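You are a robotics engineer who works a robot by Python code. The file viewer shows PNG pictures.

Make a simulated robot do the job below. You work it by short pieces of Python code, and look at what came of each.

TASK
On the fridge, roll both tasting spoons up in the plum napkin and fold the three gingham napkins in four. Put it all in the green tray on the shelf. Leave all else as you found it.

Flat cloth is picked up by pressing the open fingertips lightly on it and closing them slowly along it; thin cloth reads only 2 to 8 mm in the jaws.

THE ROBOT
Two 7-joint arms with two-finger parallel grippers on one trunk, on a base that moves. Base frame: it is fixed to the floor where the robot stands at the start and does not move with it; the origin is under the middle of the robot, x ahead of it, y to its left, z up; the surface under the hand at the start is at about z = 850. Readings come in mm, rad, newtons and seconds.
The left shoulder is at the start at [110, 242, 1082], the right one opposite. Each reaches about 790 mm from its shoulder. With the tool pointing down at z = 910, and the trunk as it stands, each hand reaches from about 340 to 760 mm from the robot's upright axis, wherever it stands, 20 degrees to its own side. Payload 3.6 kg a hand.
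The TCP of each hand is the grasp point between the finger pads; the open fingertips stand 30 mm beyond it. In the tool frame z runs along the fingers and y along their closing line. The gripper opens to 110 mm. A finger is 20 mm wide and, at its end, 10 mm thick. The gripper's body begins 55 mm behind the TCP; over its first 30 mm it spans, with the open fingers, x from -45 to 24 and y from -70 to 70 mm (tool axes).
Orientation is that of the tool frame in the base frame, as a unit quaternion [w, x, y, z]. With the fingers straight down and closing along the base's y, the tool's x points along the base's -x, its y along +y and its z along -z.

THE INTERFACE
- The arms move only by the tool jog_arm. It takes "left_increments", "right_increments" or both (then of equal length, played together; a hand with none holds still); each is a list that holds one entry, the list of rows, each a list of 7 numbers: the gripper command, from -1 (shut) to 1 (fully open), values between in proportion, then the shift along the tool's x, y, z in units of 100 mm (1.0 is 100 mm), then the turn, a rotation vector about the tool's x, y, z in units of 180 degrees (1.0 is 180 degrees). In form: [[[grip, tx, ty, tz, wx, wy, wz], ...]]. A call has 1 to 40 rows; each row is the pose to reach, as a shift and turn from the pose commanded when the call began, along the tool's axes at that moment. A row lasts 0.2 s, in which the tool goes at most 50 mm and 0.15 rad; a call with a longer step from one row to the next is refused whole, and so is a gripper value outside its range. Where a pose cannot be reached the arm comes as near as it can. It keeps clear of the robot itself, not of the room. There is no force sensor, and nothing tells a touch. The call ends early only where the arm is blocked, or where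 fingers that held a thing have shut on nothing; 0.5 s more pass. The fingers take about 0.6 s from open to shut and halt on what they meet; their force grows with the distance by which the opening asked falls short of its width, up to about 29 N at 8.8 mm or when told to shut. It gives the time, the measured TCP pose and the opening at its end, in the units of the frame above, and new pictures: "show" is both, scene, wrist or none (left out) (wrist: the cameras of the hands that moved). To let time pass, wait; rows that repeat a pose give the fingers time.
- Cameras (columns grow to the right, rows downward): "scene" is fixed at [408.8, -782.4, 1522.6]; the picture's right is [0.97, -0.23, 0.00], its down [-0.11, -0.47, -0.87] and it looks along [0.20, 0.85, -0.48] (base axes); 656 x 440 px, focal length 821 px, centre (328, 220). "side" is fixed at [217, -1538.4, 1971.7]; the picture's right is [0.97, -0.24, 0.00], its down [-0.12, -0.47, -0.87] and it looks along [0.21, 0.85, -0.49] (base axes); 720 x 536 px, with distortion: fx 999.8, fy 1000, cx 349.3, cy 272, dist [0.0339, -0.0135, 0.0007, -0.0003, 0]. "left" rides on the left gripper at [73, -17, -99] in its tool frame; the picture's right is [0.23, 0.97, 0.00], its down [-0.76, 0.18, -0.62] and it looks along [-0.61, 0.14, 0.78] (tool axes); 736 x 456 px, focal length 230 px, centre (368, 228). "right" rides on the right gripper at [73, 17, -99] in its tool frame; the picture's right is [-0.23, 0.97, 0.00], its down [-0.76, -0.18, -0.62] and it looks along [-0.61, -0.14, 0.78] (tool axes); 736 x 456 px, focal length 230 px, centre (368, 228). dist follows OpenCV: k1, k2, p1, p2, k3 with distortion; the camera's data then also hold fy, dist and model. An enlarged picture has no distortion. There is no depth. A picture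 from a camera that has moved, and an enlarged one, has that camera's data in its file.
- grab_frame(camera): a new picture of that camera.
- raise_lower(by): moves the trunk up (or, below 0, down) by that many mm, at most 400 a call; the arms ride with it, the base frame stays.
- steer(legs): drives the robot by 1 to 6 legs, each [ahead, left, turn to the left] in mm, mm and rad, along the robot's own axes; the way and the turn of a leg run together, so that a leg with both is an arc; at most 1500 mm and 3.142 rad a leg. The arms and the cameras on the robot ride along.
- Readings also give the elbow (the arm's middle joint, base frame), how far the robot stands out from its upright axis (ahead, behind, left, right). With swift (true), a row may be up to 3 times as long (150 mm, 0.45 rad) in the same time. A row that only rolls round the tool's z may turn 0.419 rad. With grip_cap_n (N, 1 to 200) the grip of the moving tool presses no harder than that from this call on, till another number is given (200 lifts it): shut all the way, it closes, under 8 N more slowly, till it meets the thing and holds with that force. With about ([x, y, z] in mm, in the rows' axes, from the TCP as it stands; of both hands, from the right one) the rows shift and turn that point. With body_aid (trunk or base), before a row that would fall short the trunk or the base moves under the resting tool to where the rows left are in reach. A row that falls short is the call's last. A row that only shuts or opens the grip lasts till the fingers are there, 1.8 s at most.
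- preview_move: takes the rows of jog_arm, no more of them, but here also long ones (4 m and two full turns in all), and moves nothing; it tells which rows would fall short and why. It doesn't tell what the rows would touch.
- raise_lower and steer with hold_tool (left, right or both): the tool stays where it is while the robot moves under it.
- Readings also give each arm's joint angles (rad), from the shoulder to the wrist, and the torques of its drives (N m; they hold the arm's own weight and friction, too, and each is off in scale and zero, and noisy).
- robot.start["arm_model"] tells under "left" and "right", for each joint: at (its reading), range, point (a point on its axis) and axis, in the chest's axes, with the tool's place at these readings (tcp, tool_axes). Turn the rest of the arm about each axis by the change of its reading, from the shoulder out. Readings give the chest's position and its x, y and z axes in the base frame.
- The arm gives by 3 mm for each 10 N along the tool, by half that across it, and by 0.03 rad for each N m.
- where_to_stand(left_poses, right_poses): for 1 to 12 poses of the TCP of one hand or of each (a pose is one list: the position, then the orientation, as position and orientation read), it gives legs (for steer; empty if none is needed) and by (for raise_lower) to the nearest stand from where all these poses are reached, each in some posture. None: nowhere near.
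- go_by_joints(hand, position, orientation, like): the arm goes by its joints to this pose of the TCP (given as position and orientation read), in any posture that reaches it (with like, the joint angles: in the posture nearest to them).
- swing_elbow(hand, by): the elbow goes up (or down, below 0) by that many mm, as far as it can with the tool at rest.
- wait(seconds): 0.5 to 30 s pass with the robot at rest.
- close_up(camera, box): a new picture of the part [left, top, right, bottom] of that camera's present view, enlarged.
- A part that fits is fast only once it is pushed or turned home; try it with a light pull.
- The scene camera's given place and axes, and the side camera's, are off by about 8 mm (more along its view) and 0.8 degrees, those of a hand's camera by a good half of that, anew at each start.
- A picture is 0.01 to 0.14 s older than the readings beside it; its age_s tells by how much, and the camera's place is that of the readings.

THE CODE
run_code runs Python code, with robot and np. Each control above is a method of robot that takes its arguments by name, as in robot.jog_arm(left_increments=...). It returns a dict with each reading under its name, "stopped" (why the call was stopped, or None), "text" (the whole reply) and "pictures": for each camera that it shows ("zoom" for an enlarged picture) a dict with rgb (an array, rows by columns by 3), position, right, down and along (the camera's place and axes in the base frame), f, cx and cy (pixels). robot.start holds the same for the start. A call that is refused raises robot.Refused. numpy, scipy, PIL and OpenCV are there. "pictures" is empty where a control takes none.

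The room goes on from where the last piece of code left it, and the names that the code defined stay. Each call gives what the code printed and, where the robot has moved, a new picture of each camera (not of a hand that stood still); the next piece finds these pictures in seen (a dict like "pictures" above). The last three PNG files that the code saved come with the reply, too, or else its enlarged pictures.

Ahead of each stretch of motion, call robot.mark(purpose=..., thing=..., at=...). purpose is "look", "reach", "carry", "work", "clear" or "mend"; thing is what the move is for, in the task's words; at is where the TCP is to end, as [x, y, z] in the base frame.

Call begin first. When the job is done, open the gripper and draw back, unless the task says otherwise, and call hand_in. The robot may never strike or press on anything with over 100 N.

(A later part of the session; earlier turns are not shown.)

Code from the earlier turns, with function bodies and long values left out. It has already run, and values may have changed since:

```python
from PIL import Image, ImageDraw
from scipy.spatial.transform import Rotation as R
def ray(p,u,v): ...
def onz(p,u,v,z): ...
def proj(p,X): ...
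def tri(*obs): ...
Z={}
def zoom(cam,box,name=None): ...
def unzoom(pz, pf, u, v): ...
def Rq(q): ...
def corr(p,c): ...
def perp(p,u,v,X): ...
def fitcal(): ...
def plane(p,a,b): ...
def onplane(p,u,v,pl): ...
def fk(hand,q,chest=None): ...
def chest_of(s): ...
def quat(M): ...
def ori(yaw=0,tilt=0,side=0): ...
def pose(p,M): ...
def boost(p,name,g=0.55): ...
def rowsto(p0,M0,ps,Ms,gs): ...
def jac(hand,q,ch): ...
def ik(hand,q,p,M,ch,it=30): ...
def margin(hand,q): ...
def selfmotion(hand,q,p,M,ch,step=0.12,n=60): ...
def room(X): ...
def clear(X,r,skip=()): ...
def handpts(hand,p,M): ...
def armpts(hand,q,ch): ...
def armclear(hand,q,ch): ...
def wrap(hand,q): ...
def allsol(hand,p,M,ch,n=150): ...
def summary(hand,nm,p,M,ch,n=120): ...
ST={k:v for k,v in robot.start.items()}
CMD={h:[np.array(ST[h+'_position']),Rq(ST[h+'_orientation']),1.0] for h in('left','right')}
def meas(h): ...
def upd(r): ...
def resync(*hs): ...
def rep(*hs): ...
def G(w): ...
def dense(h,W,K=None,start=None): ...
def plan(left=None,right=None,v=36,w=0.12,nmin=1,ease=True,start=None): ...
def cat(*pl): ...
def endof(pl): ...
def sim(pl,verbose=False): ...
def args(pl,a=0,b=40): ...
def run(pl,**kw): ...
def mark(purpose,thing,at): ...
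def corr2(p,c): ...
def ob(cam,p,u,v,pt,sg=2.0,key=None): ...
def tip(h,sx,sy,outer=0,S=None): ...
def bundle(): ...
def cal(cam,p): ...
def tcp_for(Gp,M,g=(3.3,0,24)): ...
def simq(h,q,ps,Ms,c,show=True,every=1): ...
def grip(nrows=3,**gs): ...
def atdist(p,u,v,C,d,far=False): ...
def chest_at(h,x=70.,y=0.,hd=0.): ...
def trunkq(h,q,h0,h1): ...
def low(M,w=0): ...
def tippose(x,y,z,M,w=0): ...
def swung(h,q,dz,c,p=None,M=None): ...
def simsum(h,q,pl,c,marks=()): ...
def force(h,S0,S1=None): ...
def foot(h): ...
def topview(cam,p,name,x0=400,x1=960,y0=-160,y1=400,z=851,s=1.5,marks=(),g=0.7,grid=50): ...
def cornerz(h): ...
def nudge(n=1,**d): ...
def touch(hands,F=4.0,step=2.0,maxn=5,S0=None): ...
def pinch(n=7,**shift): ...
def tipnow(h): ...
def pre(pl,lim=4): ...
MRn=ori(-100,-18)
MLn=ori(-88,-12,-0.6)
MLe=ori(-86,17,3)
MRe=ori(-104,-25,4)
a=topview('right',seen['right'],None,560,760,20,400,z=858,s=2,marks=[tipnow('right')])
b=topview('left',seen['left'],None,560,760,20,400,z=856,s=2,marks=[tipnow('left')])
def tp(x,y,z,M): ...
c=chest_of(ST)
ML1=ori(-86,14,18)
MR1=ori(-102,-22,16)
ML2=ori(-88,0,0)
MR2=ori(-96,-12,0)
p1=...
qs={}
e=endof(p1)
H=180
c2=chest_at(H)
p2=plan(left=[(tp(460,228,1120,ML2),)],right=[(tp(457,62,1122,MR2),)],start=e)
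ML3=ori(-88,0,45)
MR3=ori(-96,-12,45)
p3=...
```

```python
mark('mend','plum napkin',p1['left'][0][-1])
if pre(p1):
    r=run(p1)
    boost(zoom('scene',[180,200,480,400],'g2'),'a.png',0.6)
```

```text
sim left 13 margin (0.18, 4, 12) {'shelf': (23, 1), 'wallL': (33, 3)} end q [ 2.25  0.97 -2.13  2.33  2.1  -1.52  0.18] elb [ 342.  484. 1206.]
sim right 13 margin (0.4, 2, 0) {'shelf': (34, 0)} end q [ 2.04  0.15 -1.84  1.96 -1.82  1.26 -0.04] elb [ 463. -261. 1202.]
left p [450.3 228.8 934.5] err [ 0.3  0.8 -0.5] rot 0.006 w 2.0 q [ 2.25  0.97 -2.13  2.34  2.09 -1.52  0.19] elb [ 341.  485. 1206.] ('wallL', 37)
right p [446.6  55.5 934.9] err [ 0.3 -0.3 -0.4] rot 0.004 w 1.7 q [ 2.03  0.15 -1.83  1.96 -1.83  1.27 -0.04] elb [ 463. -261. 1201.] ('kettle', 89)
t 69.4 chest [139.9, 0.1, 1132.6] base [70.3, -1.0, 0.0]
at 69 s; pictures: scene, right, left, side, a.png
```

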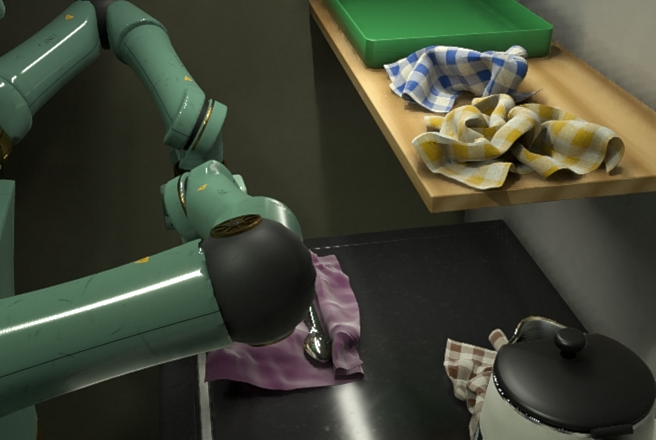

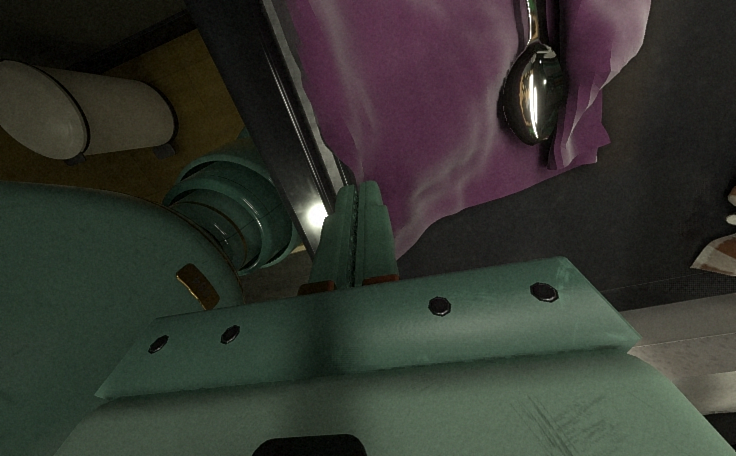

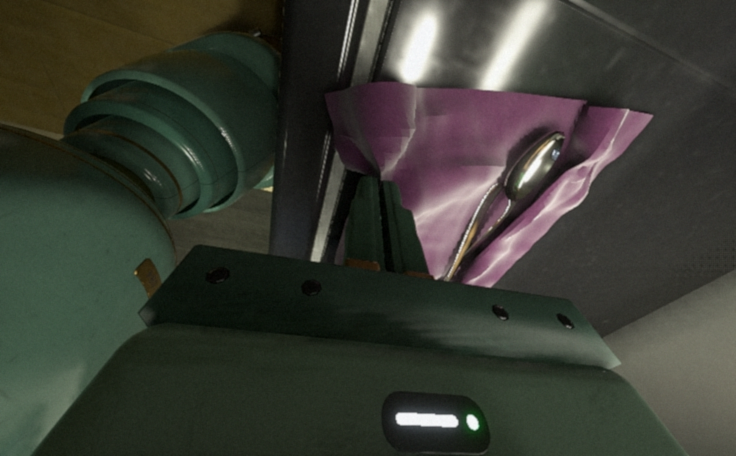

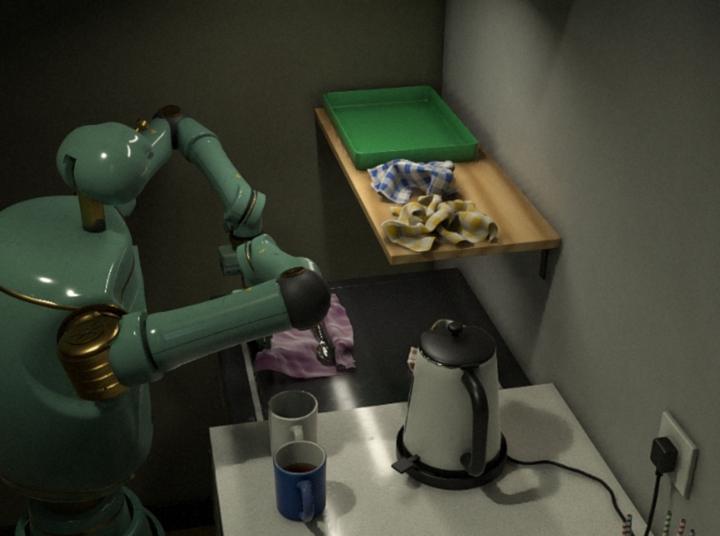

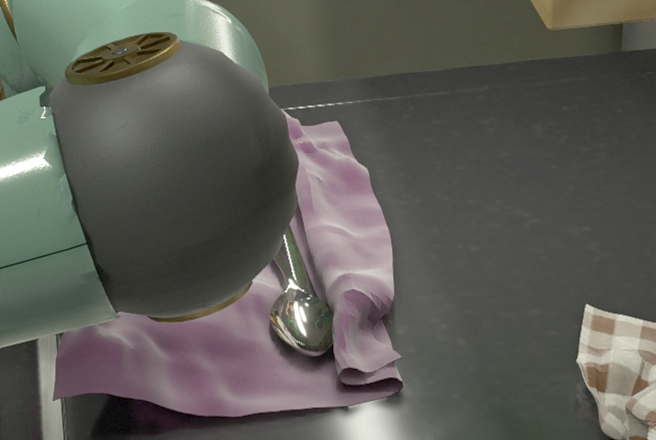

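```python
def trunk(by,hold=None):
    before={h:meas(h) for h in CMD}
    r=robot.raise_lower(by=by,**({'hold_tool':hold} if hold else {})); upd(r)
    if 'short' in r['text']: print(r['text'])
    resync(); rep(); return r
mark('mend','plum napkin',CMD['left'][0]+[0,0,135])
r=trunk(135); print(ST['chest axes'],ST['trunk travel left (down, up)'])
boost(zoom('scene',[180,200,480,400],'g2'),'a.png',0.6)
```

```text
left p [ 451.4  228.4 1068.5] err [0. 0. 0.] rot 0.0 w 2.0 q [ 1.9   0.96 -1.87  2.17  2.14 -1.69  0.17] elb [ 316.  481. 1304.] ('wallL', 42)
right p [ 446.7   56.  1069.2] err [0. 0. 0.] rot 0.0 w 1.7 q [ 1.87  0.16 -1.81  1.82 -1.82  1.32 -0.21] elb [ 425. -264. 1322.] ('shelf', 126)
t 71.7 chest [99.2, 0.3, 1265.0] base [70.3, -1.0, 0.0]
[[0.9962, 0.0, -0.0874], [-0.0001, 1.0, -0.0002], [0.0874, 0.0002, 0.9962]] [-380.0, 383.0]
at 73 s; pictures: scene, right, left, side, a.png
```

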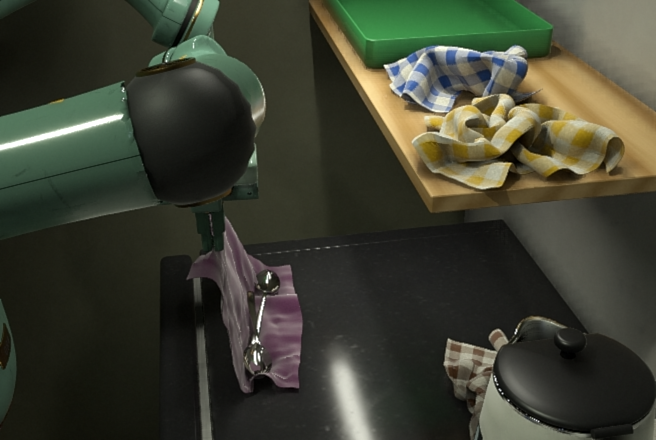

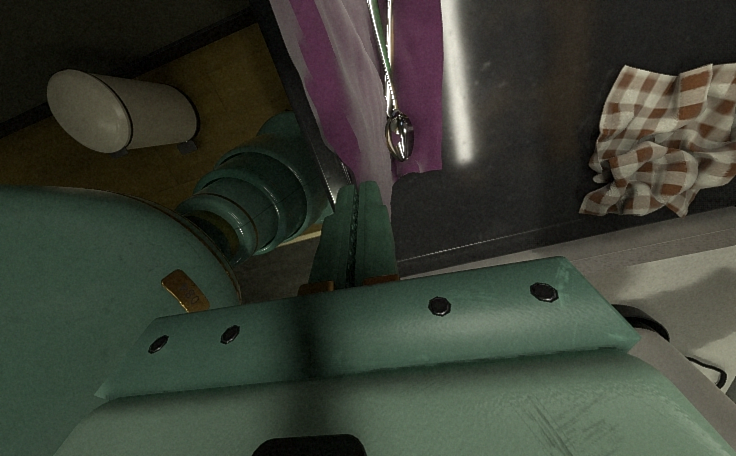

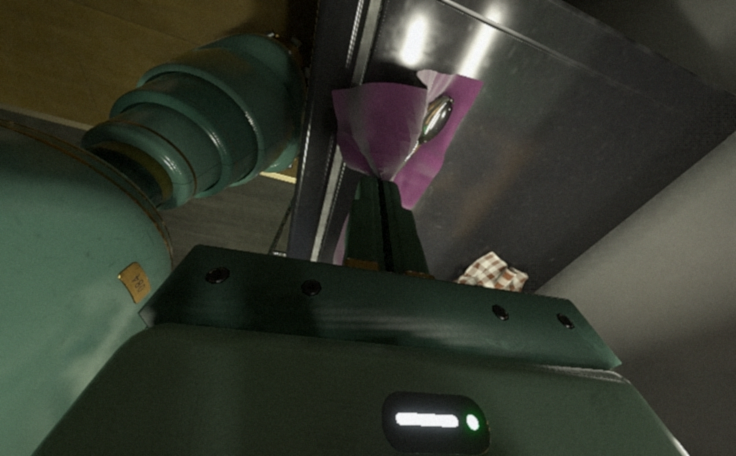

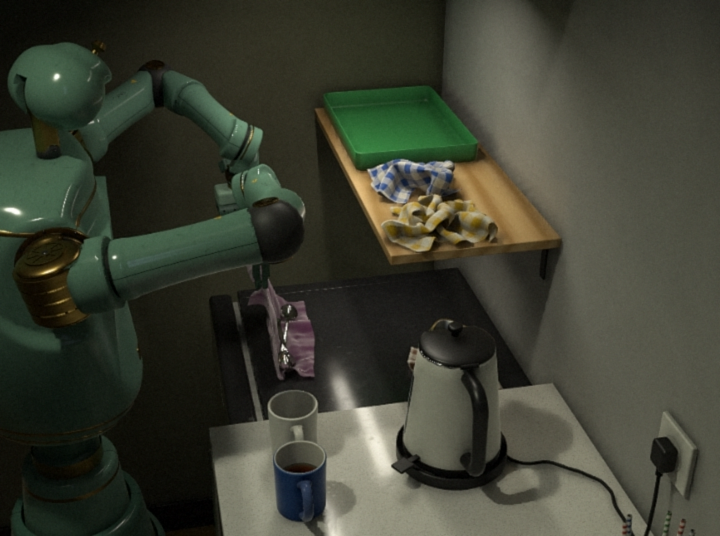

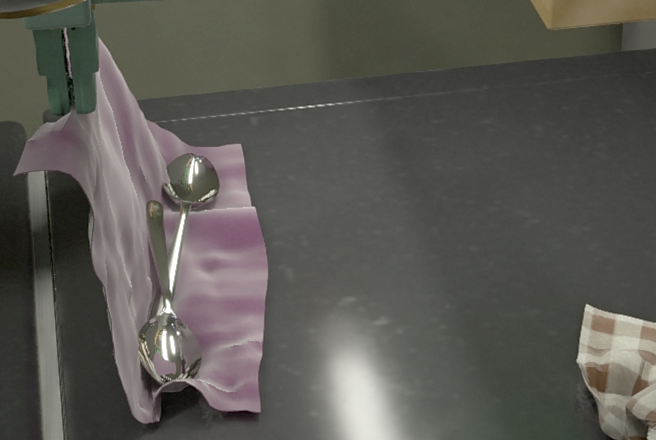

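```python
def chest_at(h,x=70.,y=0.,hd=0.):
    tl=np.radians(np.interp(h,[-200,-60,0,45,180,270,563],[29.5,19,14.55,11.56,5.0,2,0])); cx=350*np.sin(tl)
    Rz=R.from_euler('z',hd).as_matrix()
    return np.array([x,y,0])+Rz@[cx,0,1087+h],Rz@R.from_euler('y',tl).as_matrix()
print(tipnow('left'),tipnow('right'))
p2=plan(left=[(tp(478,228,1128,ML2),ML2)],right=[(tp(478,62,1130,MR2),MR2)],v=11)
mark('mend','plum napkin',p2['left'][0][-1])
if pre(p2):
    r=run(p2)
    boost(zoom('scene',[170,170,450,420],'g2'),'a.png',0.6)
```

```text
[ 451.57   228.403 1038.5  ] [ 447.312   62.095 1039.832]
sim left 11 margin (0.35, 4, 0) {'wallL': (42, 0)} end q [ 2.1   0.9  -1.83  2.02  2.45 -1.86  0.13] elb [ 317.  469. 1349.]
sim right 11 margin (0.56, 2, 0) {} end q [ 2.01  0.17 -1.72  1.67 -1.65  1.48 -0.44] elb [ 413. -266. 1368.]
left p [ 477.3  227.5 1159.1] err [-0.7 -0.5  1.1] rot 0.006 w 2.0 q [ 2.1   0.9  -1.83  2.02  2.46 -1.87  0.14] elb [ 317.  468. 1349.] ('wallL', 55)
right p [ 477.1   55.5 1159.9] err [-0.2 -0.3  0.6] rot 0.004 w 1.7 q [ 2.02  0.17 -1.72  1.67 -1.66  1.49 -0.44] elb [ 412. -265. 1369.] ('shelf', 103)
t 75.2 chest [98.7, 0.0, 1265.1] base [70.3, -1.0, 0.0]
at 76 s; pictures: scene, right, left, side, a.png
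```

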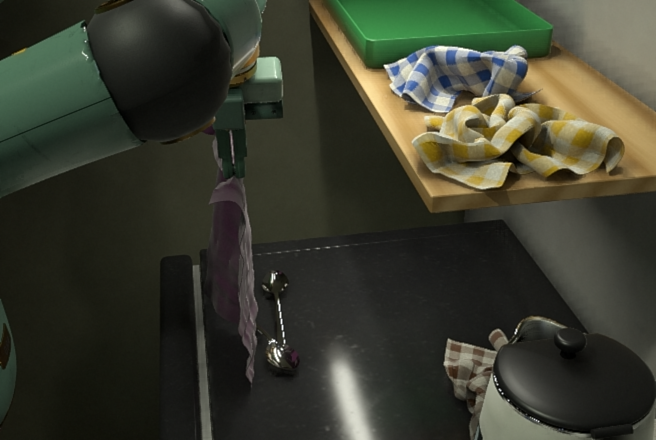

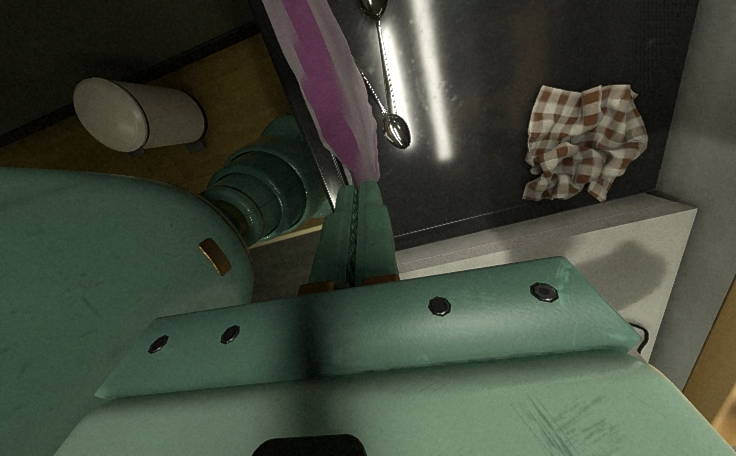

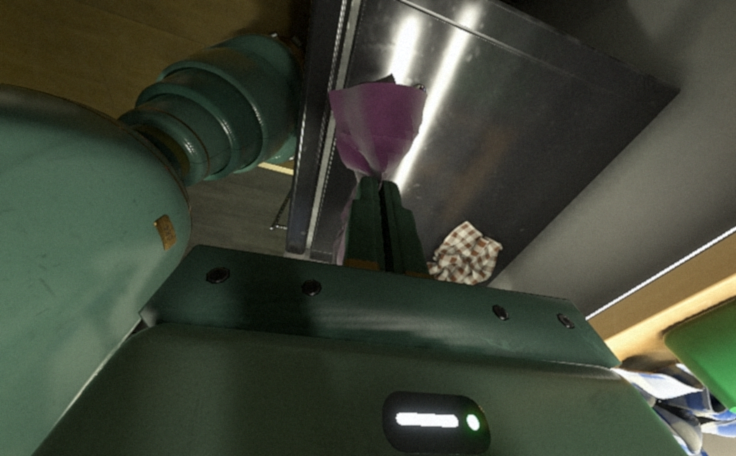

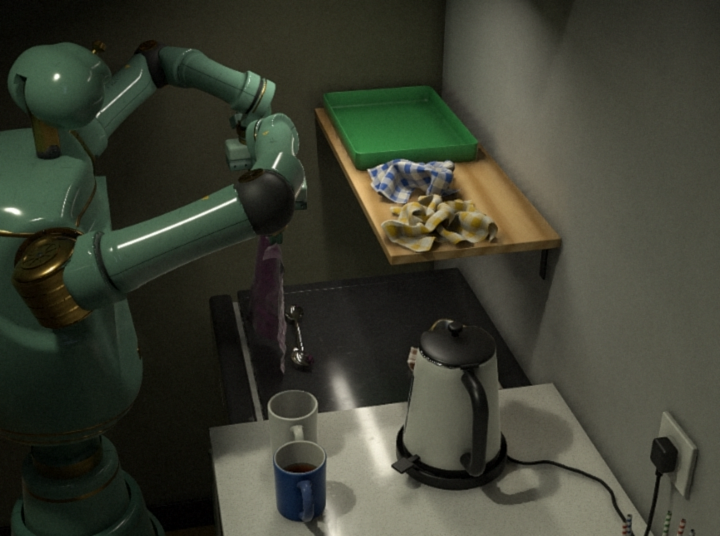

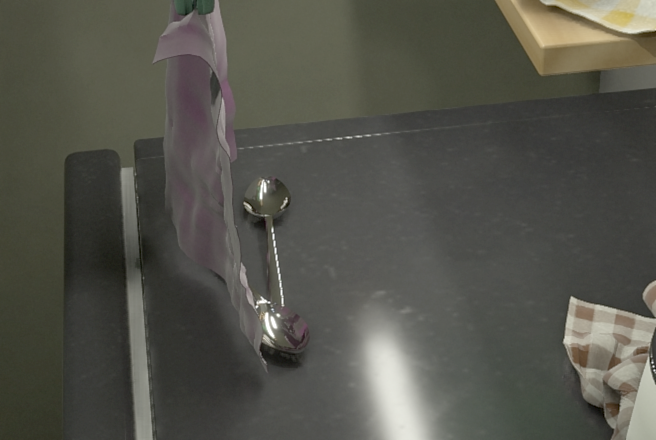

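```python
zr=zoom('right',[260,0,500,190],'g'); boost(zr,'a.png',0.6)
topview('right',zr,'b.png',420,640,-40,300,z=857,s=2.5,grid=20)
boost(zoom('scene',[200,255,330,400],'g2'),'c.png',0.6)
```

```text
at 79 s; pictures: a.png, b.png, c.png
```

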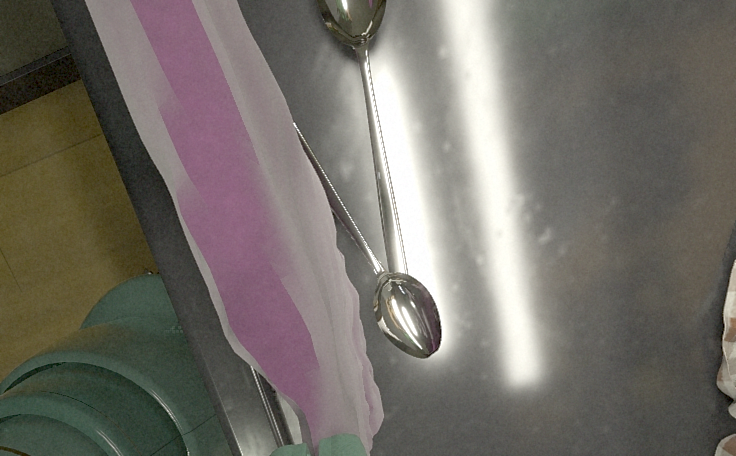

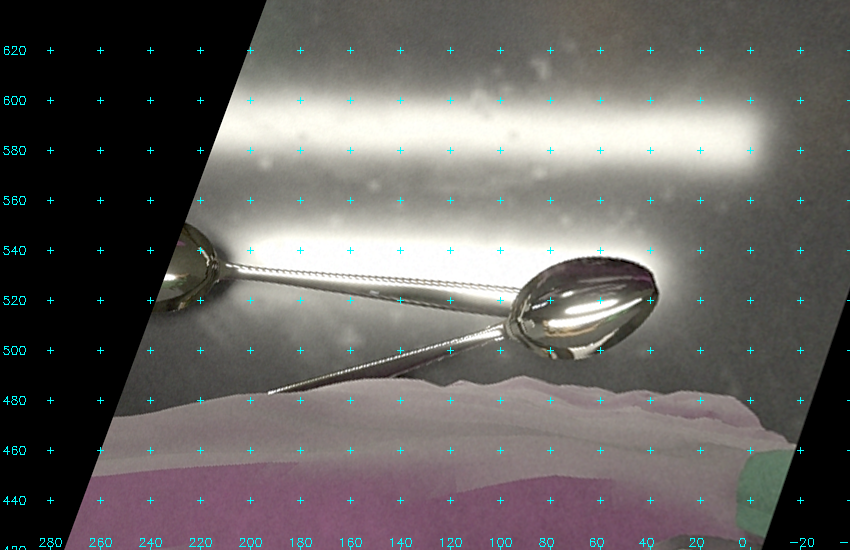

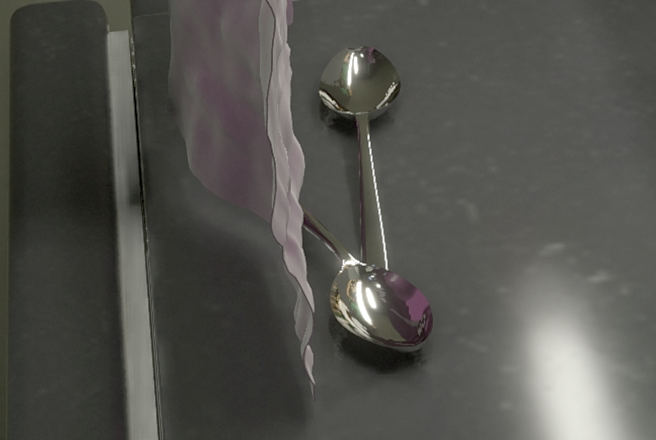

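```python
ML3=ori(-94,0,44); MR3=ori(-102,-12,44)
p3=plan(left=[(tp(505,238,1106,ori(-90,0,8)),ori(-90,0,8)),(tp(575,238,1062,ori(-92,0,28)),ori(-92,0,28)),(tp(642,238,1010,ML3),ML3)],right=[(tp(492,72,1108,ori(-98,-12,8)),ori(-98,-12,8)),(tp(560,72,1064,ori(-100,-12,28)),ori(-100,-12,28)),(tp(626,72,1012,MR3),MR3)],v=22)
mark('work','plum napkin',p3['left'][0][-1])
if pre(p3):
    r=run(p3)
    z=zoom('scene',[170,200,450,420],'g2'); boost(z,'a.png',0.6); topview('scene',z,'b.png',420,700,-40,340,z=852,s=2)
```

```text
sim left 11 margin (0.43, 4, 4) {'shelf': (36, 8), 'wallL': (39, 5)} end q [ 1.55  0.94 -1.75  1.96  0.98 -1.18  0.03] elb [ 324.  476. 1236.]
sim right 11 margin (0.24, 2, 10) {'shelf': (44, 8)} end q [ 1.89 -0.16 -2.17  1.49 -2.51  1.3   0.32] elb [ 418. -169. 1319.]
left p [ 620.1  238.3 1032.3] err [-1.1 -1.2  0.7] rot 0.003 w 2.0 q [ 1.54  0.94 -1.75  1.96  0.98 -1.18  0.04] elb [ 324.  476. 1237.] ('shelf', 39)
right p [ 604.5   71.3 1034.1] err [-0.2 -0.6  1. ] rot 0.005 w 1.7 q [ 1.89 -0.15 -2.16  1.49 -2.52  1.31  0.32] elb [ 418. -170. 1320.] ('shelf', 45)
t 81.1 chest [98.4, 0.2, 1266.9] base [70.2, -1.0, 0.0]
at 81 s; pictures: scene, right, left, side, a.png, b.png
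```

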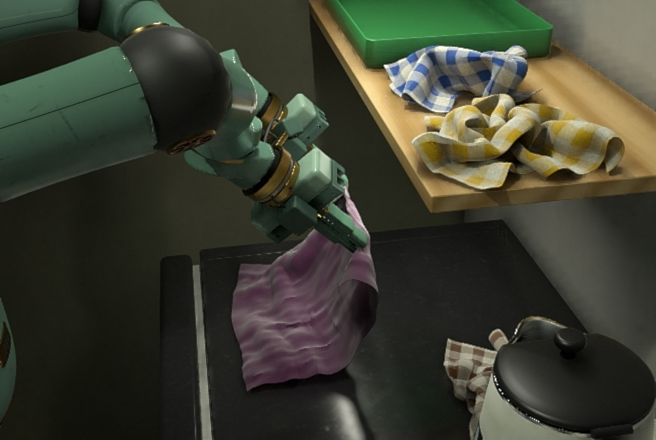

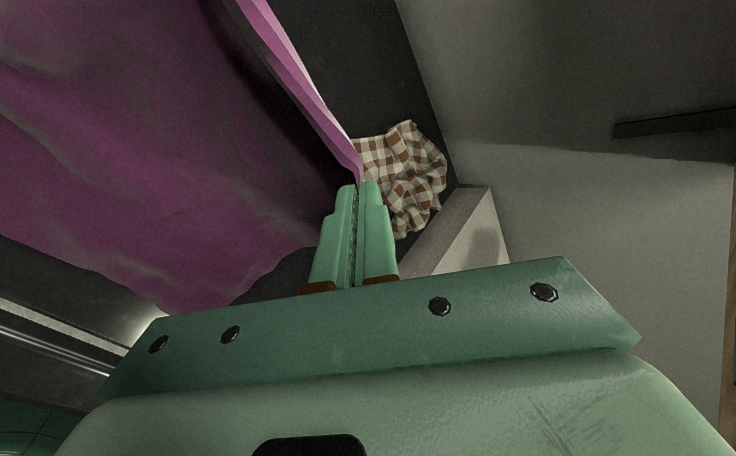

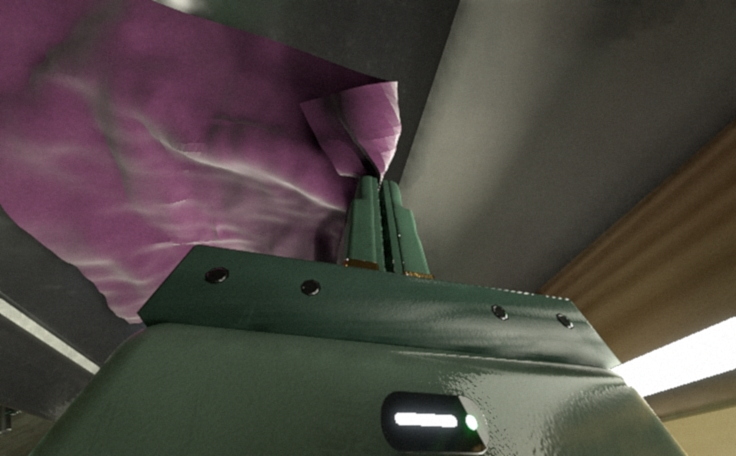

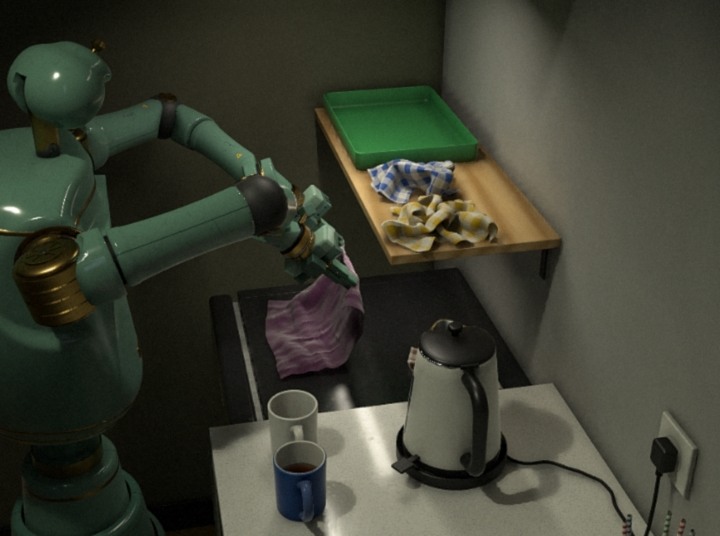

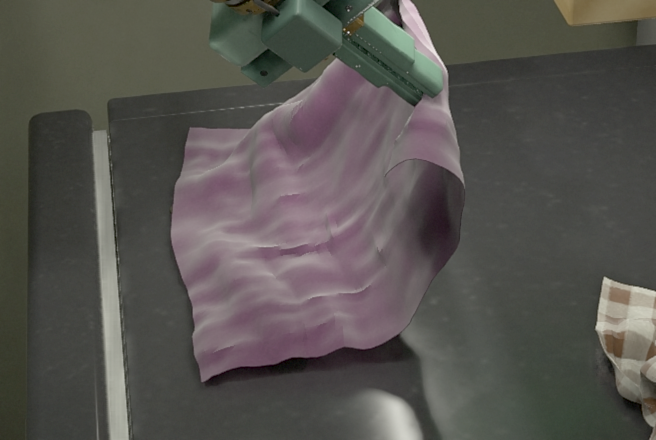

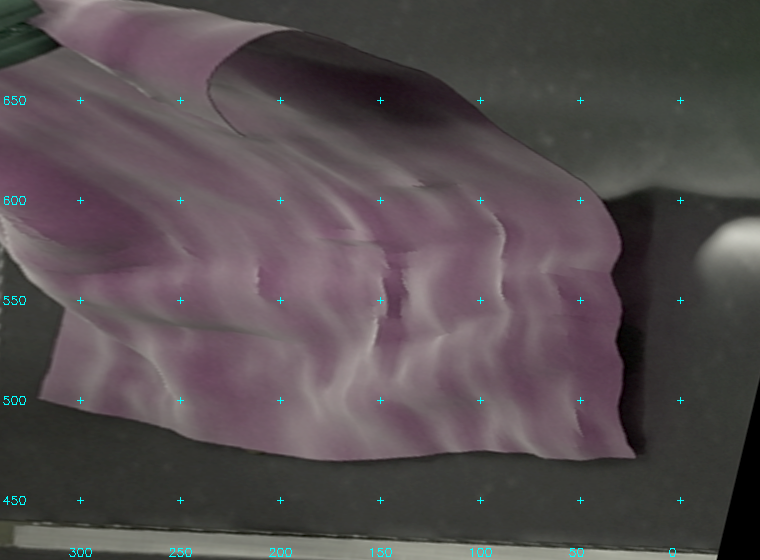

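```python
p3=plan(left=[(tp(690,232,965,ML3),),(tp(728,228,915,ML3),)],right=[(tp(676,66,967,MR3),),(tp(716,62,917,MR3),)],v=22)
mark('work','plum napkin',p3['left'][0][-1])
if pre(p3):
    r=run(p3)
    z=zoom('scene',[200,220,480,420],'g2'); boost(z,'a.png',0.6); topview('scene',z,'b.png',420,780,-40,340,z=855,s=2)
```

```text
sim left 8 margin (0.6, 4, 0) {'shelf': (36, 1)} end q [ 1.38  0.65 -1.77  1.4   0.84 -0.84 -0.13] elb [ 371.  409. 1188.]
sim right 8 margin (0.16, 2, 7) {'shelf': (43, 1)} end q [ 1.53 -0.24 -2.21  0.86 -2.47  0.99  0.12] elb [ 410. -144. 1211.]
left p [705.7 227.9 936.6] err [-1.5 -1.6  0. ] rot 0.003 w 2.0 q [ 1.37  0.66 -1.75  1.41  0.84 -0.86 -0.14] elb [ 370.  410. 1186.] ('shelf', 63)
right p [694.2  60.6 938. ] err [-0.5 -1.3 -0.1] rot 0.009 w 1.7 q [ 1.53 -0.23 -2.2   0.88 -2.48  0.99  0.13] elb [ 412. -147. 1212.] ('shelf', 71)
t 83.3 chest [98.7, 0.2, 1266.9] base [70.2, -1.0, 0.0]
at 84 s; pictures: scene, right, left, side, a.png, b.png
```

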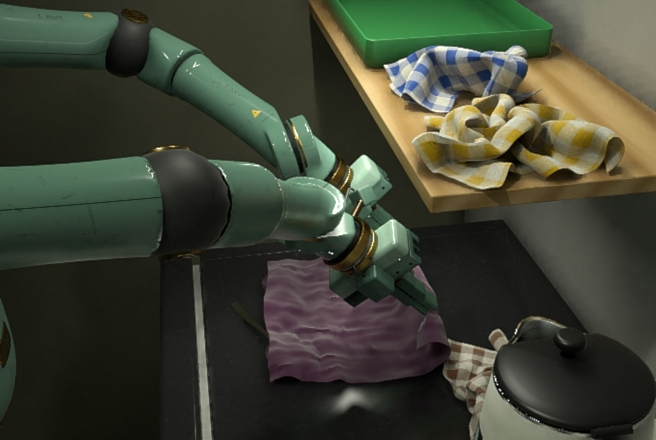

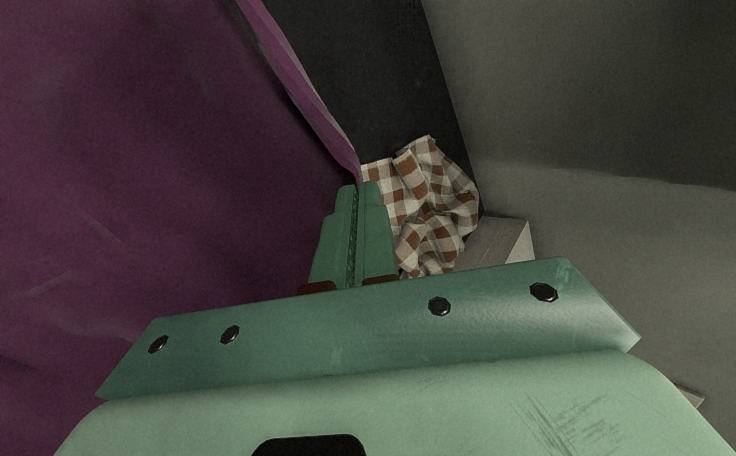

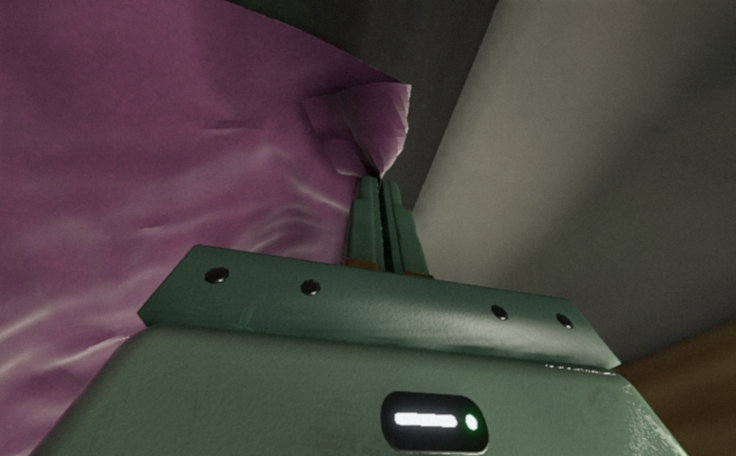

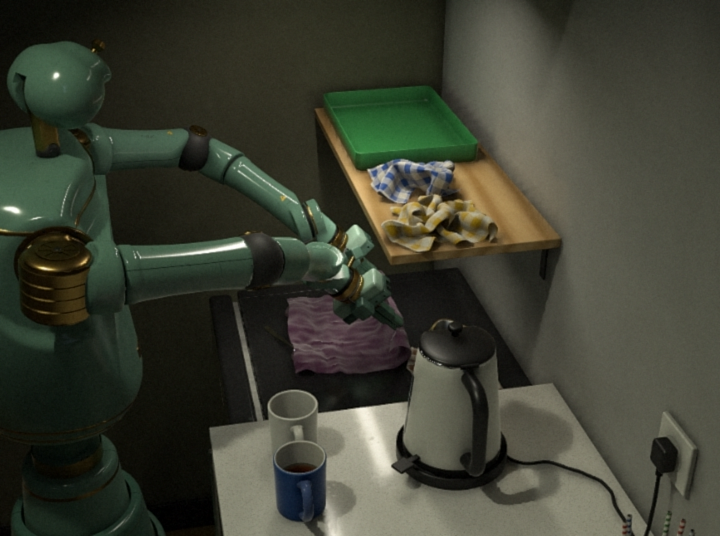

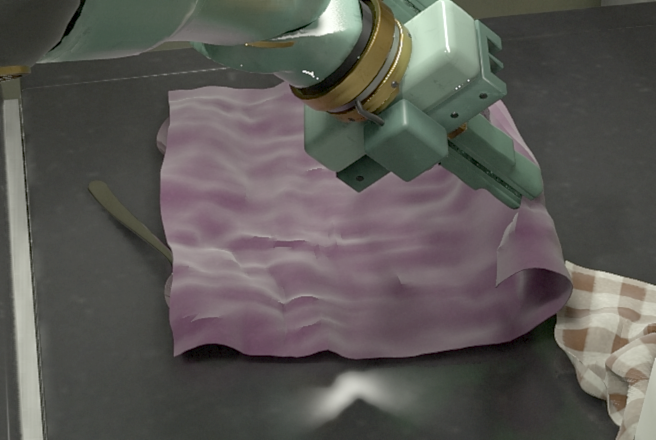

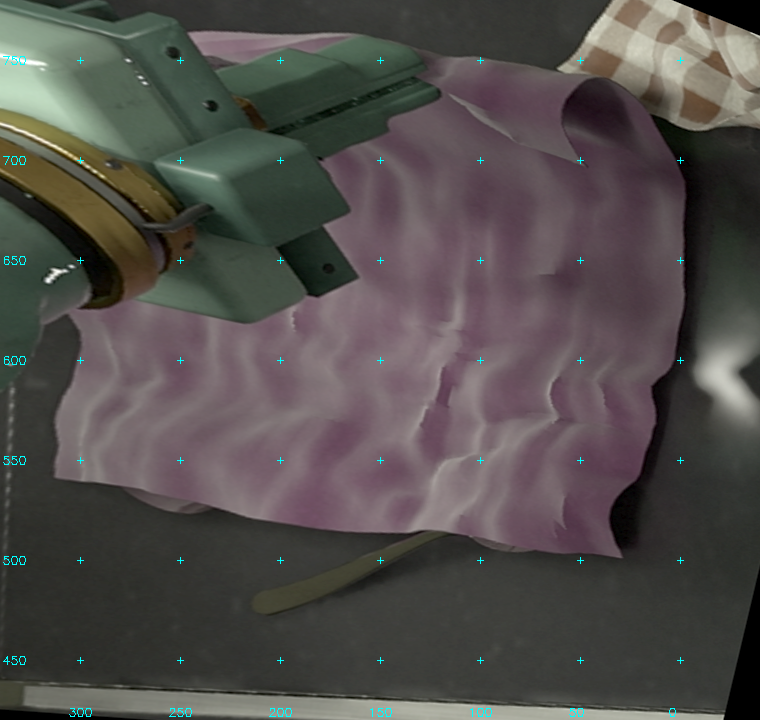

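```python
mark('clear','plum napkin',CMD['left'][0]+[-30,0,25])
pl=plan(left=[(None,None,G(26))],right=[(None,None,G(26))],nmin=3,ease=False); r=run(pl)
MLb=ori(-95,8); MRb=ori(-81,-14)
pl=plan(left=[(tp(690,230,945,ML3),None,G(34)),(tp(590,238,930,ori(-95,6,18)),ori(-95,6,18),G(60)),(tippose(546,241,882,MLb),MLb,G(68))],
        right=[(tp(678,62,947,MR3),None,G(34)),(tp(570,64,932,ori(-90,-13,18)),ori(-90,-13,18),G(60)),(tippose(521,65,884,MRb),MRb,G(68))],v=32)
mark('reach','tasting spoons in the plum napkin',pl['left'][0][-1])
if pre(pl):
    r=run(pl)
    a=topview('left',zoom('left',[240,20,560,260]),None,460,620,160,330,z=859,s=4,marks=foot('left'),grid=20)
    b=topview('right',zoom('right',[220,20,540,280]),None,460,620,-10,160,z=863,s=4,marks=foot('right'),grid=20)
    Image.fromarray(np.hstack([a,b])).save('a.png')
    z=zoom('scene',[200,220,480,420],'g2'); boost(z,'b.png',0.6)
```

```text
left p [705.6 228.5 937.1] err [-1.6 -1.   0.5] rot 0.004 w 25.7 q [ 1.37  0.66 -1.75  1.41  0.85 -0.86 -0.14] elb [ 370.  410. 1187.] ('shelf', 63)
right p [693.7  60.9 938.8] err [-1.  -1.   0.7] rot 0.005 w 26.4 q [ 1.53 -0.24 -2.2   0.87 -2.48  1.    0.11] elb [ 411. -146. 1212.] ('shelf', 70)
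t 85.1 chest [98.5, 0.2, 1266.9] base [70.3, -1.0, 0.0]
sim left 12 margin (0.71, 3, 11) {} end q [ 1.49  0.8  -1.86  1.59  1.9  -1.27 -0.53] elb [ 350.  447. 1218.]
sim right 12 margin (0.19, 2, 0) {} end q [ 1.58  0.04 -2.03  1.31 -1.67  1.04 -0.8 ] elb [ 429. -227. 1228.]
left p [544.9 244.3 914.2] err [-1.5 -0.9  1.1] rot 0.004 w 69.0 q [ 1.5   0.8  -1.87  1.6   1.91 -1.26 -0.52] elb [ 350.  447. 1220.] ('shelf', 67)
right p [521.5  57.9 915.9] err [-0.6  0.1  0.4] rot 0.005 w 68.3 q [ 1.57  0.04 -2.01  1.32 -1.7   1.05 -0.79] elb [ 428. -230. 1225.] ('shelf', 78)
t 88.3 chest [98.5, 0.0, 1266.8] base [70.2, -1.0, 0.0]
at 88 s; pictures: scene, right, left, side, a.png, b.png
```

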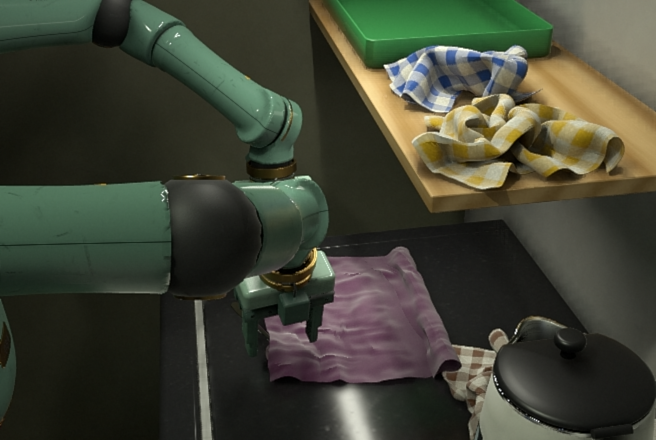

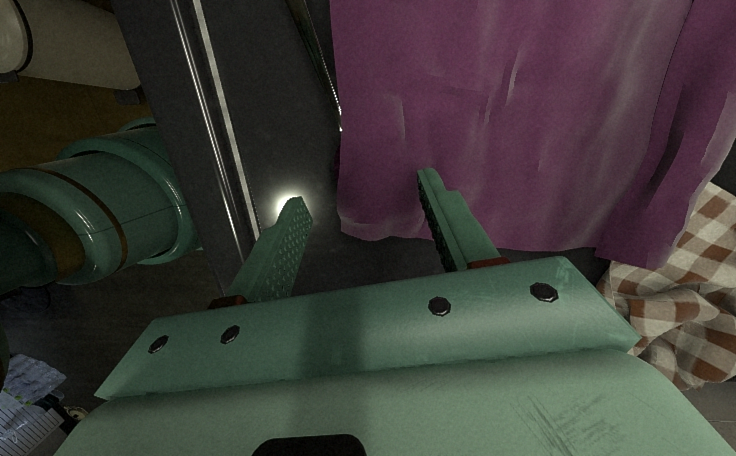

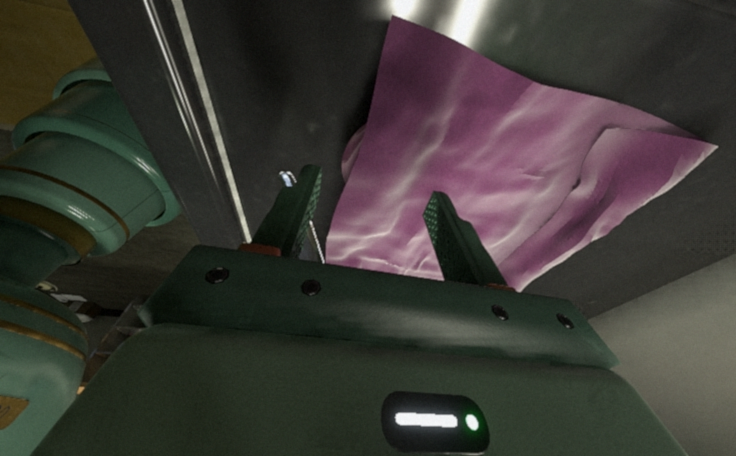

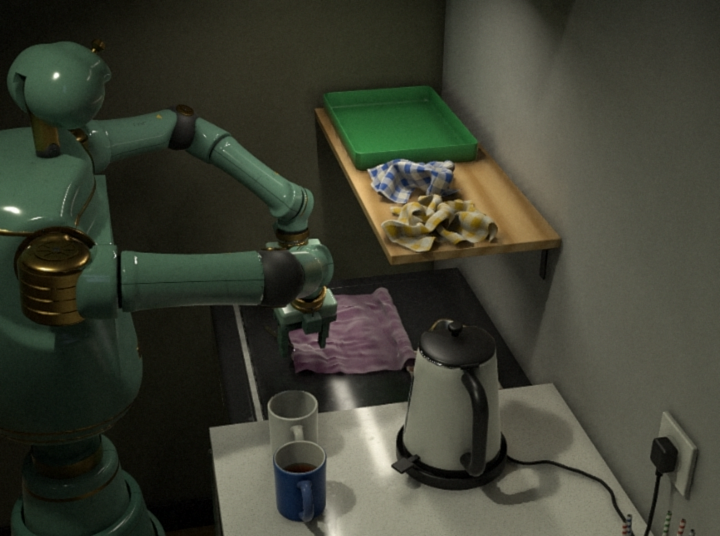

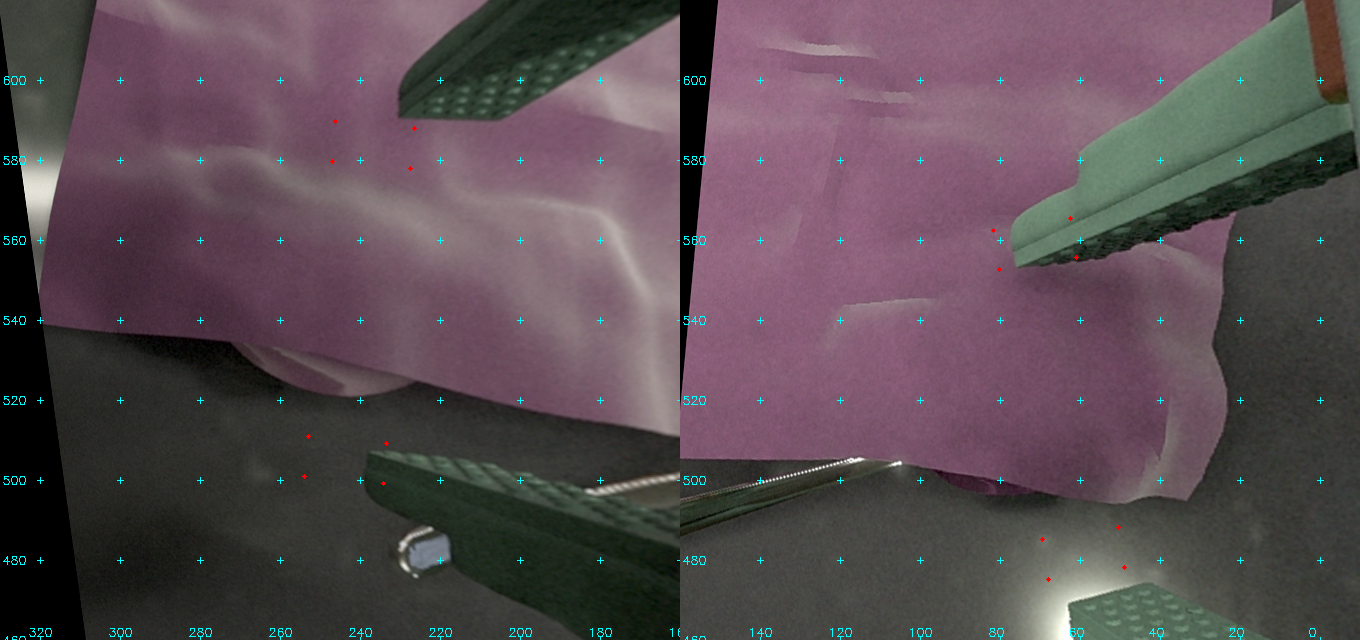

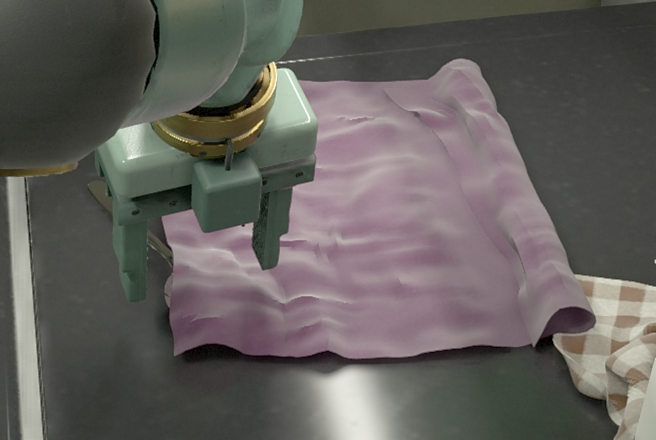

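```python
zr=zoom('right',[300,150,480,270],'g'); boost(zr,'a.png',0.6)
zc=zoom('scene',[245,330,345,400],'g3'); boost(zc,'b.png',0.6)
print(tri((cal('right',seen['right']),338,232),(cal('scene',Z['g2']),175,356)))
```

```text
(array([496.33 ,  28.744, 856.991]), [5.2, 5.2])
at 88 s; pictures: a.png, b.png
```

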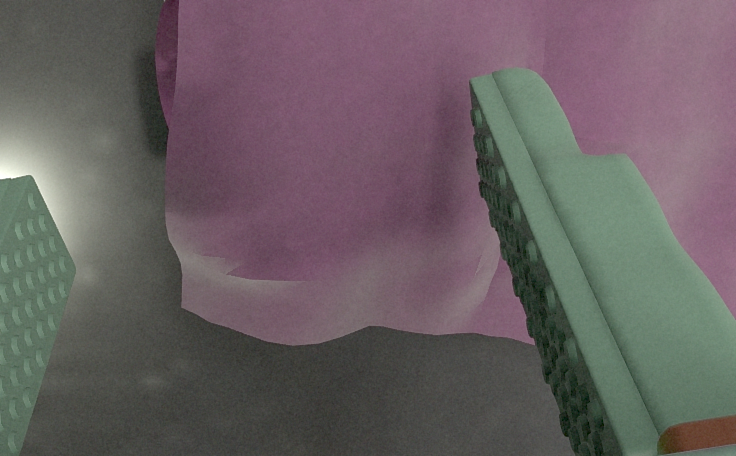

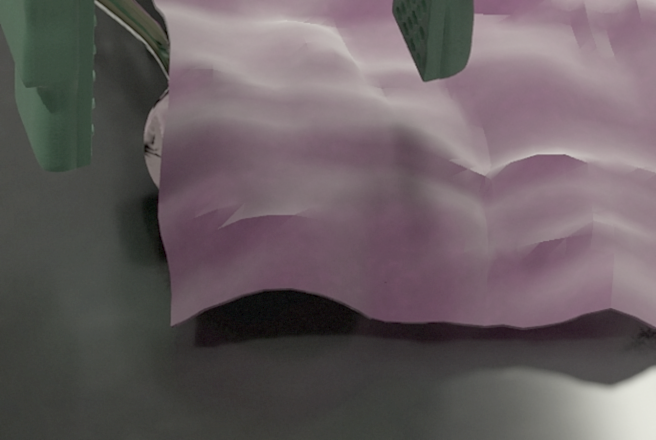

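```python
pl=plan(left=[(tippose(546,242,852,MLb),MLb,G(66))],right=[(tippose(520,66,853.5,MRb),MRb,G(66))],v=14)
e=endof(pl)
pl2=plan(left=[(tippose(543,242,852,MLb),MLb,G(26))],right=[(tippose(517,66,853.5,MRb),MRb,G(26))],start=e,nmin=6,ease=False)
mark('work','tasting spoons in the plum napkin',pl2['left'][0][-1])
r=run(cat(pl,pl2))
boost(zoom('left',[240,60,560,260]),'a.png',0.6); boost(zoom('right',[220,70,540,280]),'b.png',0.6)
```

```text
left p [542.  246.1 883.8] err [-1.4 -0.1  0.7] rot 0.009 w 38.6 q [ 1.43  0.78 -1.87  1.55  1.87 -1.21 -0.56] elb [ 350.  442. 1203.] ('wallL', 80)
right p [517.6  58.6 886.1] err [-0.5 -0.2  1.1] rot 0.004 w 25.4 q [ 1.51  0.02 -2.03  1.27 -1.72  1.01 -0.78] elb [ 425. -223. 1206.] ('fridge', 82)
t 91.7 chest [98.5, 0.2, 1266.8] base [70.3, -1.0, 0.0]
at 92 s; pictures: scene, right, left, side, a.png, b.png
```

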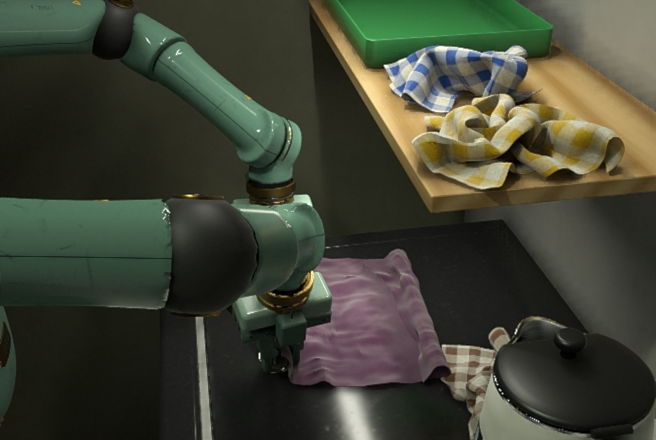

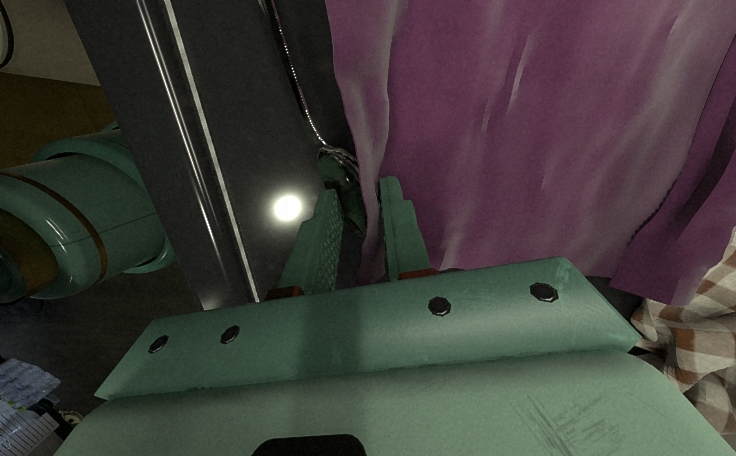

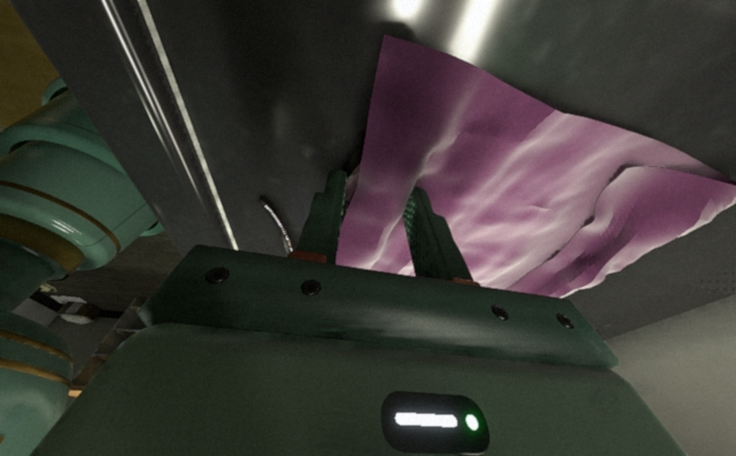

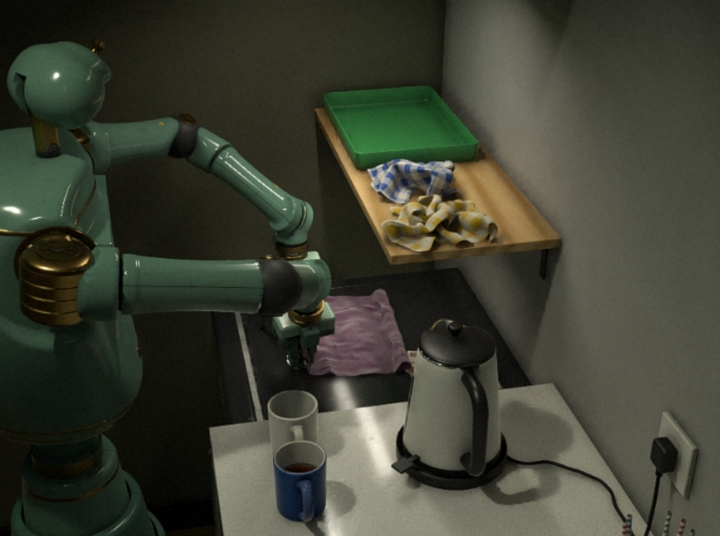

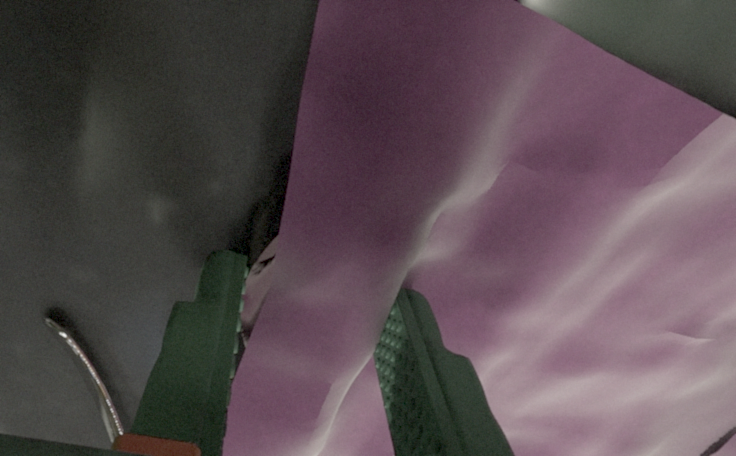

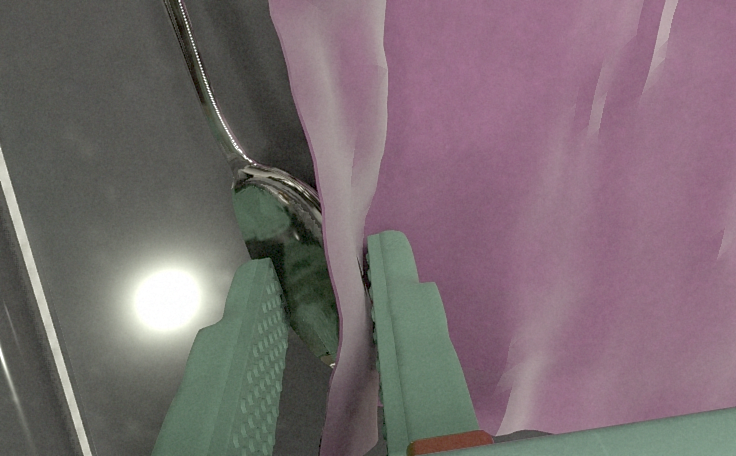

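```python
pl=plan(left=[(None,None,-1)],right=[(CMD['right'][0]+[3,0,0],None,-1)],nmin=4,ease=False)
r=run(pl)
MRb2=ori(-88,-14)
pl=plan(left=[(tippose(540,242,882,MLb),)],right=[(tippose(522,67,880,MRb2),MRb2)],v=11)
r=run(pl)
boost(zoom('left',[200,40,560,280]),'a.png',0.6); boost(zoom('right',[180,0,540,270]),'b.png',0.6); boost(zoom('scene',[200,250,420,400]),'c.png',0.6)
```

```text
left p [542.  246.  883.9] err [-1.4 -0.2  0.8] rot 0.009 w 38.6 q [ 1.43  0.78 -1.87  1.55  1.87 -1.21 -0.56] elb [ 350.  442. 1203.] ('wallL', 80)
right p [520.6  58.7 886.4] err [-0.5 -0.1  1.4] rot 0.006 w 1.7 q [ 1.5   0.02 -2.03  1.25 -1.71  1.02 -0.81] elb [ 425. -222. 1205.] ('fridge', 82)
t 93.9 chest [98.4, 0.2, 1266.8] base [70.3, -1.0, 0.0]
left p [538.4 245.  913.3] err [-2.  -1.2  0.2] rot 0.008 w 38.6 q [ 1.49  0.82 -1.86  1.63  1.89 -1.27 -0.51] elb [ 346.  451. 1218.] ('wallL', 71)
right p [521.6  59.4 911.8] err [-0.7 -0.3  0.3] rot 0.003 w 1.7 q [ 1.56  0.04 -2.02  1.33 -1.74  1.03 -0.62] elb [ 428. -228. 1224.] ('shelf', 84)
t 96.0 chest [98.6, 0.1, 1266.8] base [70.3, -1.0, 0.0]
at 96 s; pictures: scene, right, left, side, a.png, b.png, c.png
```

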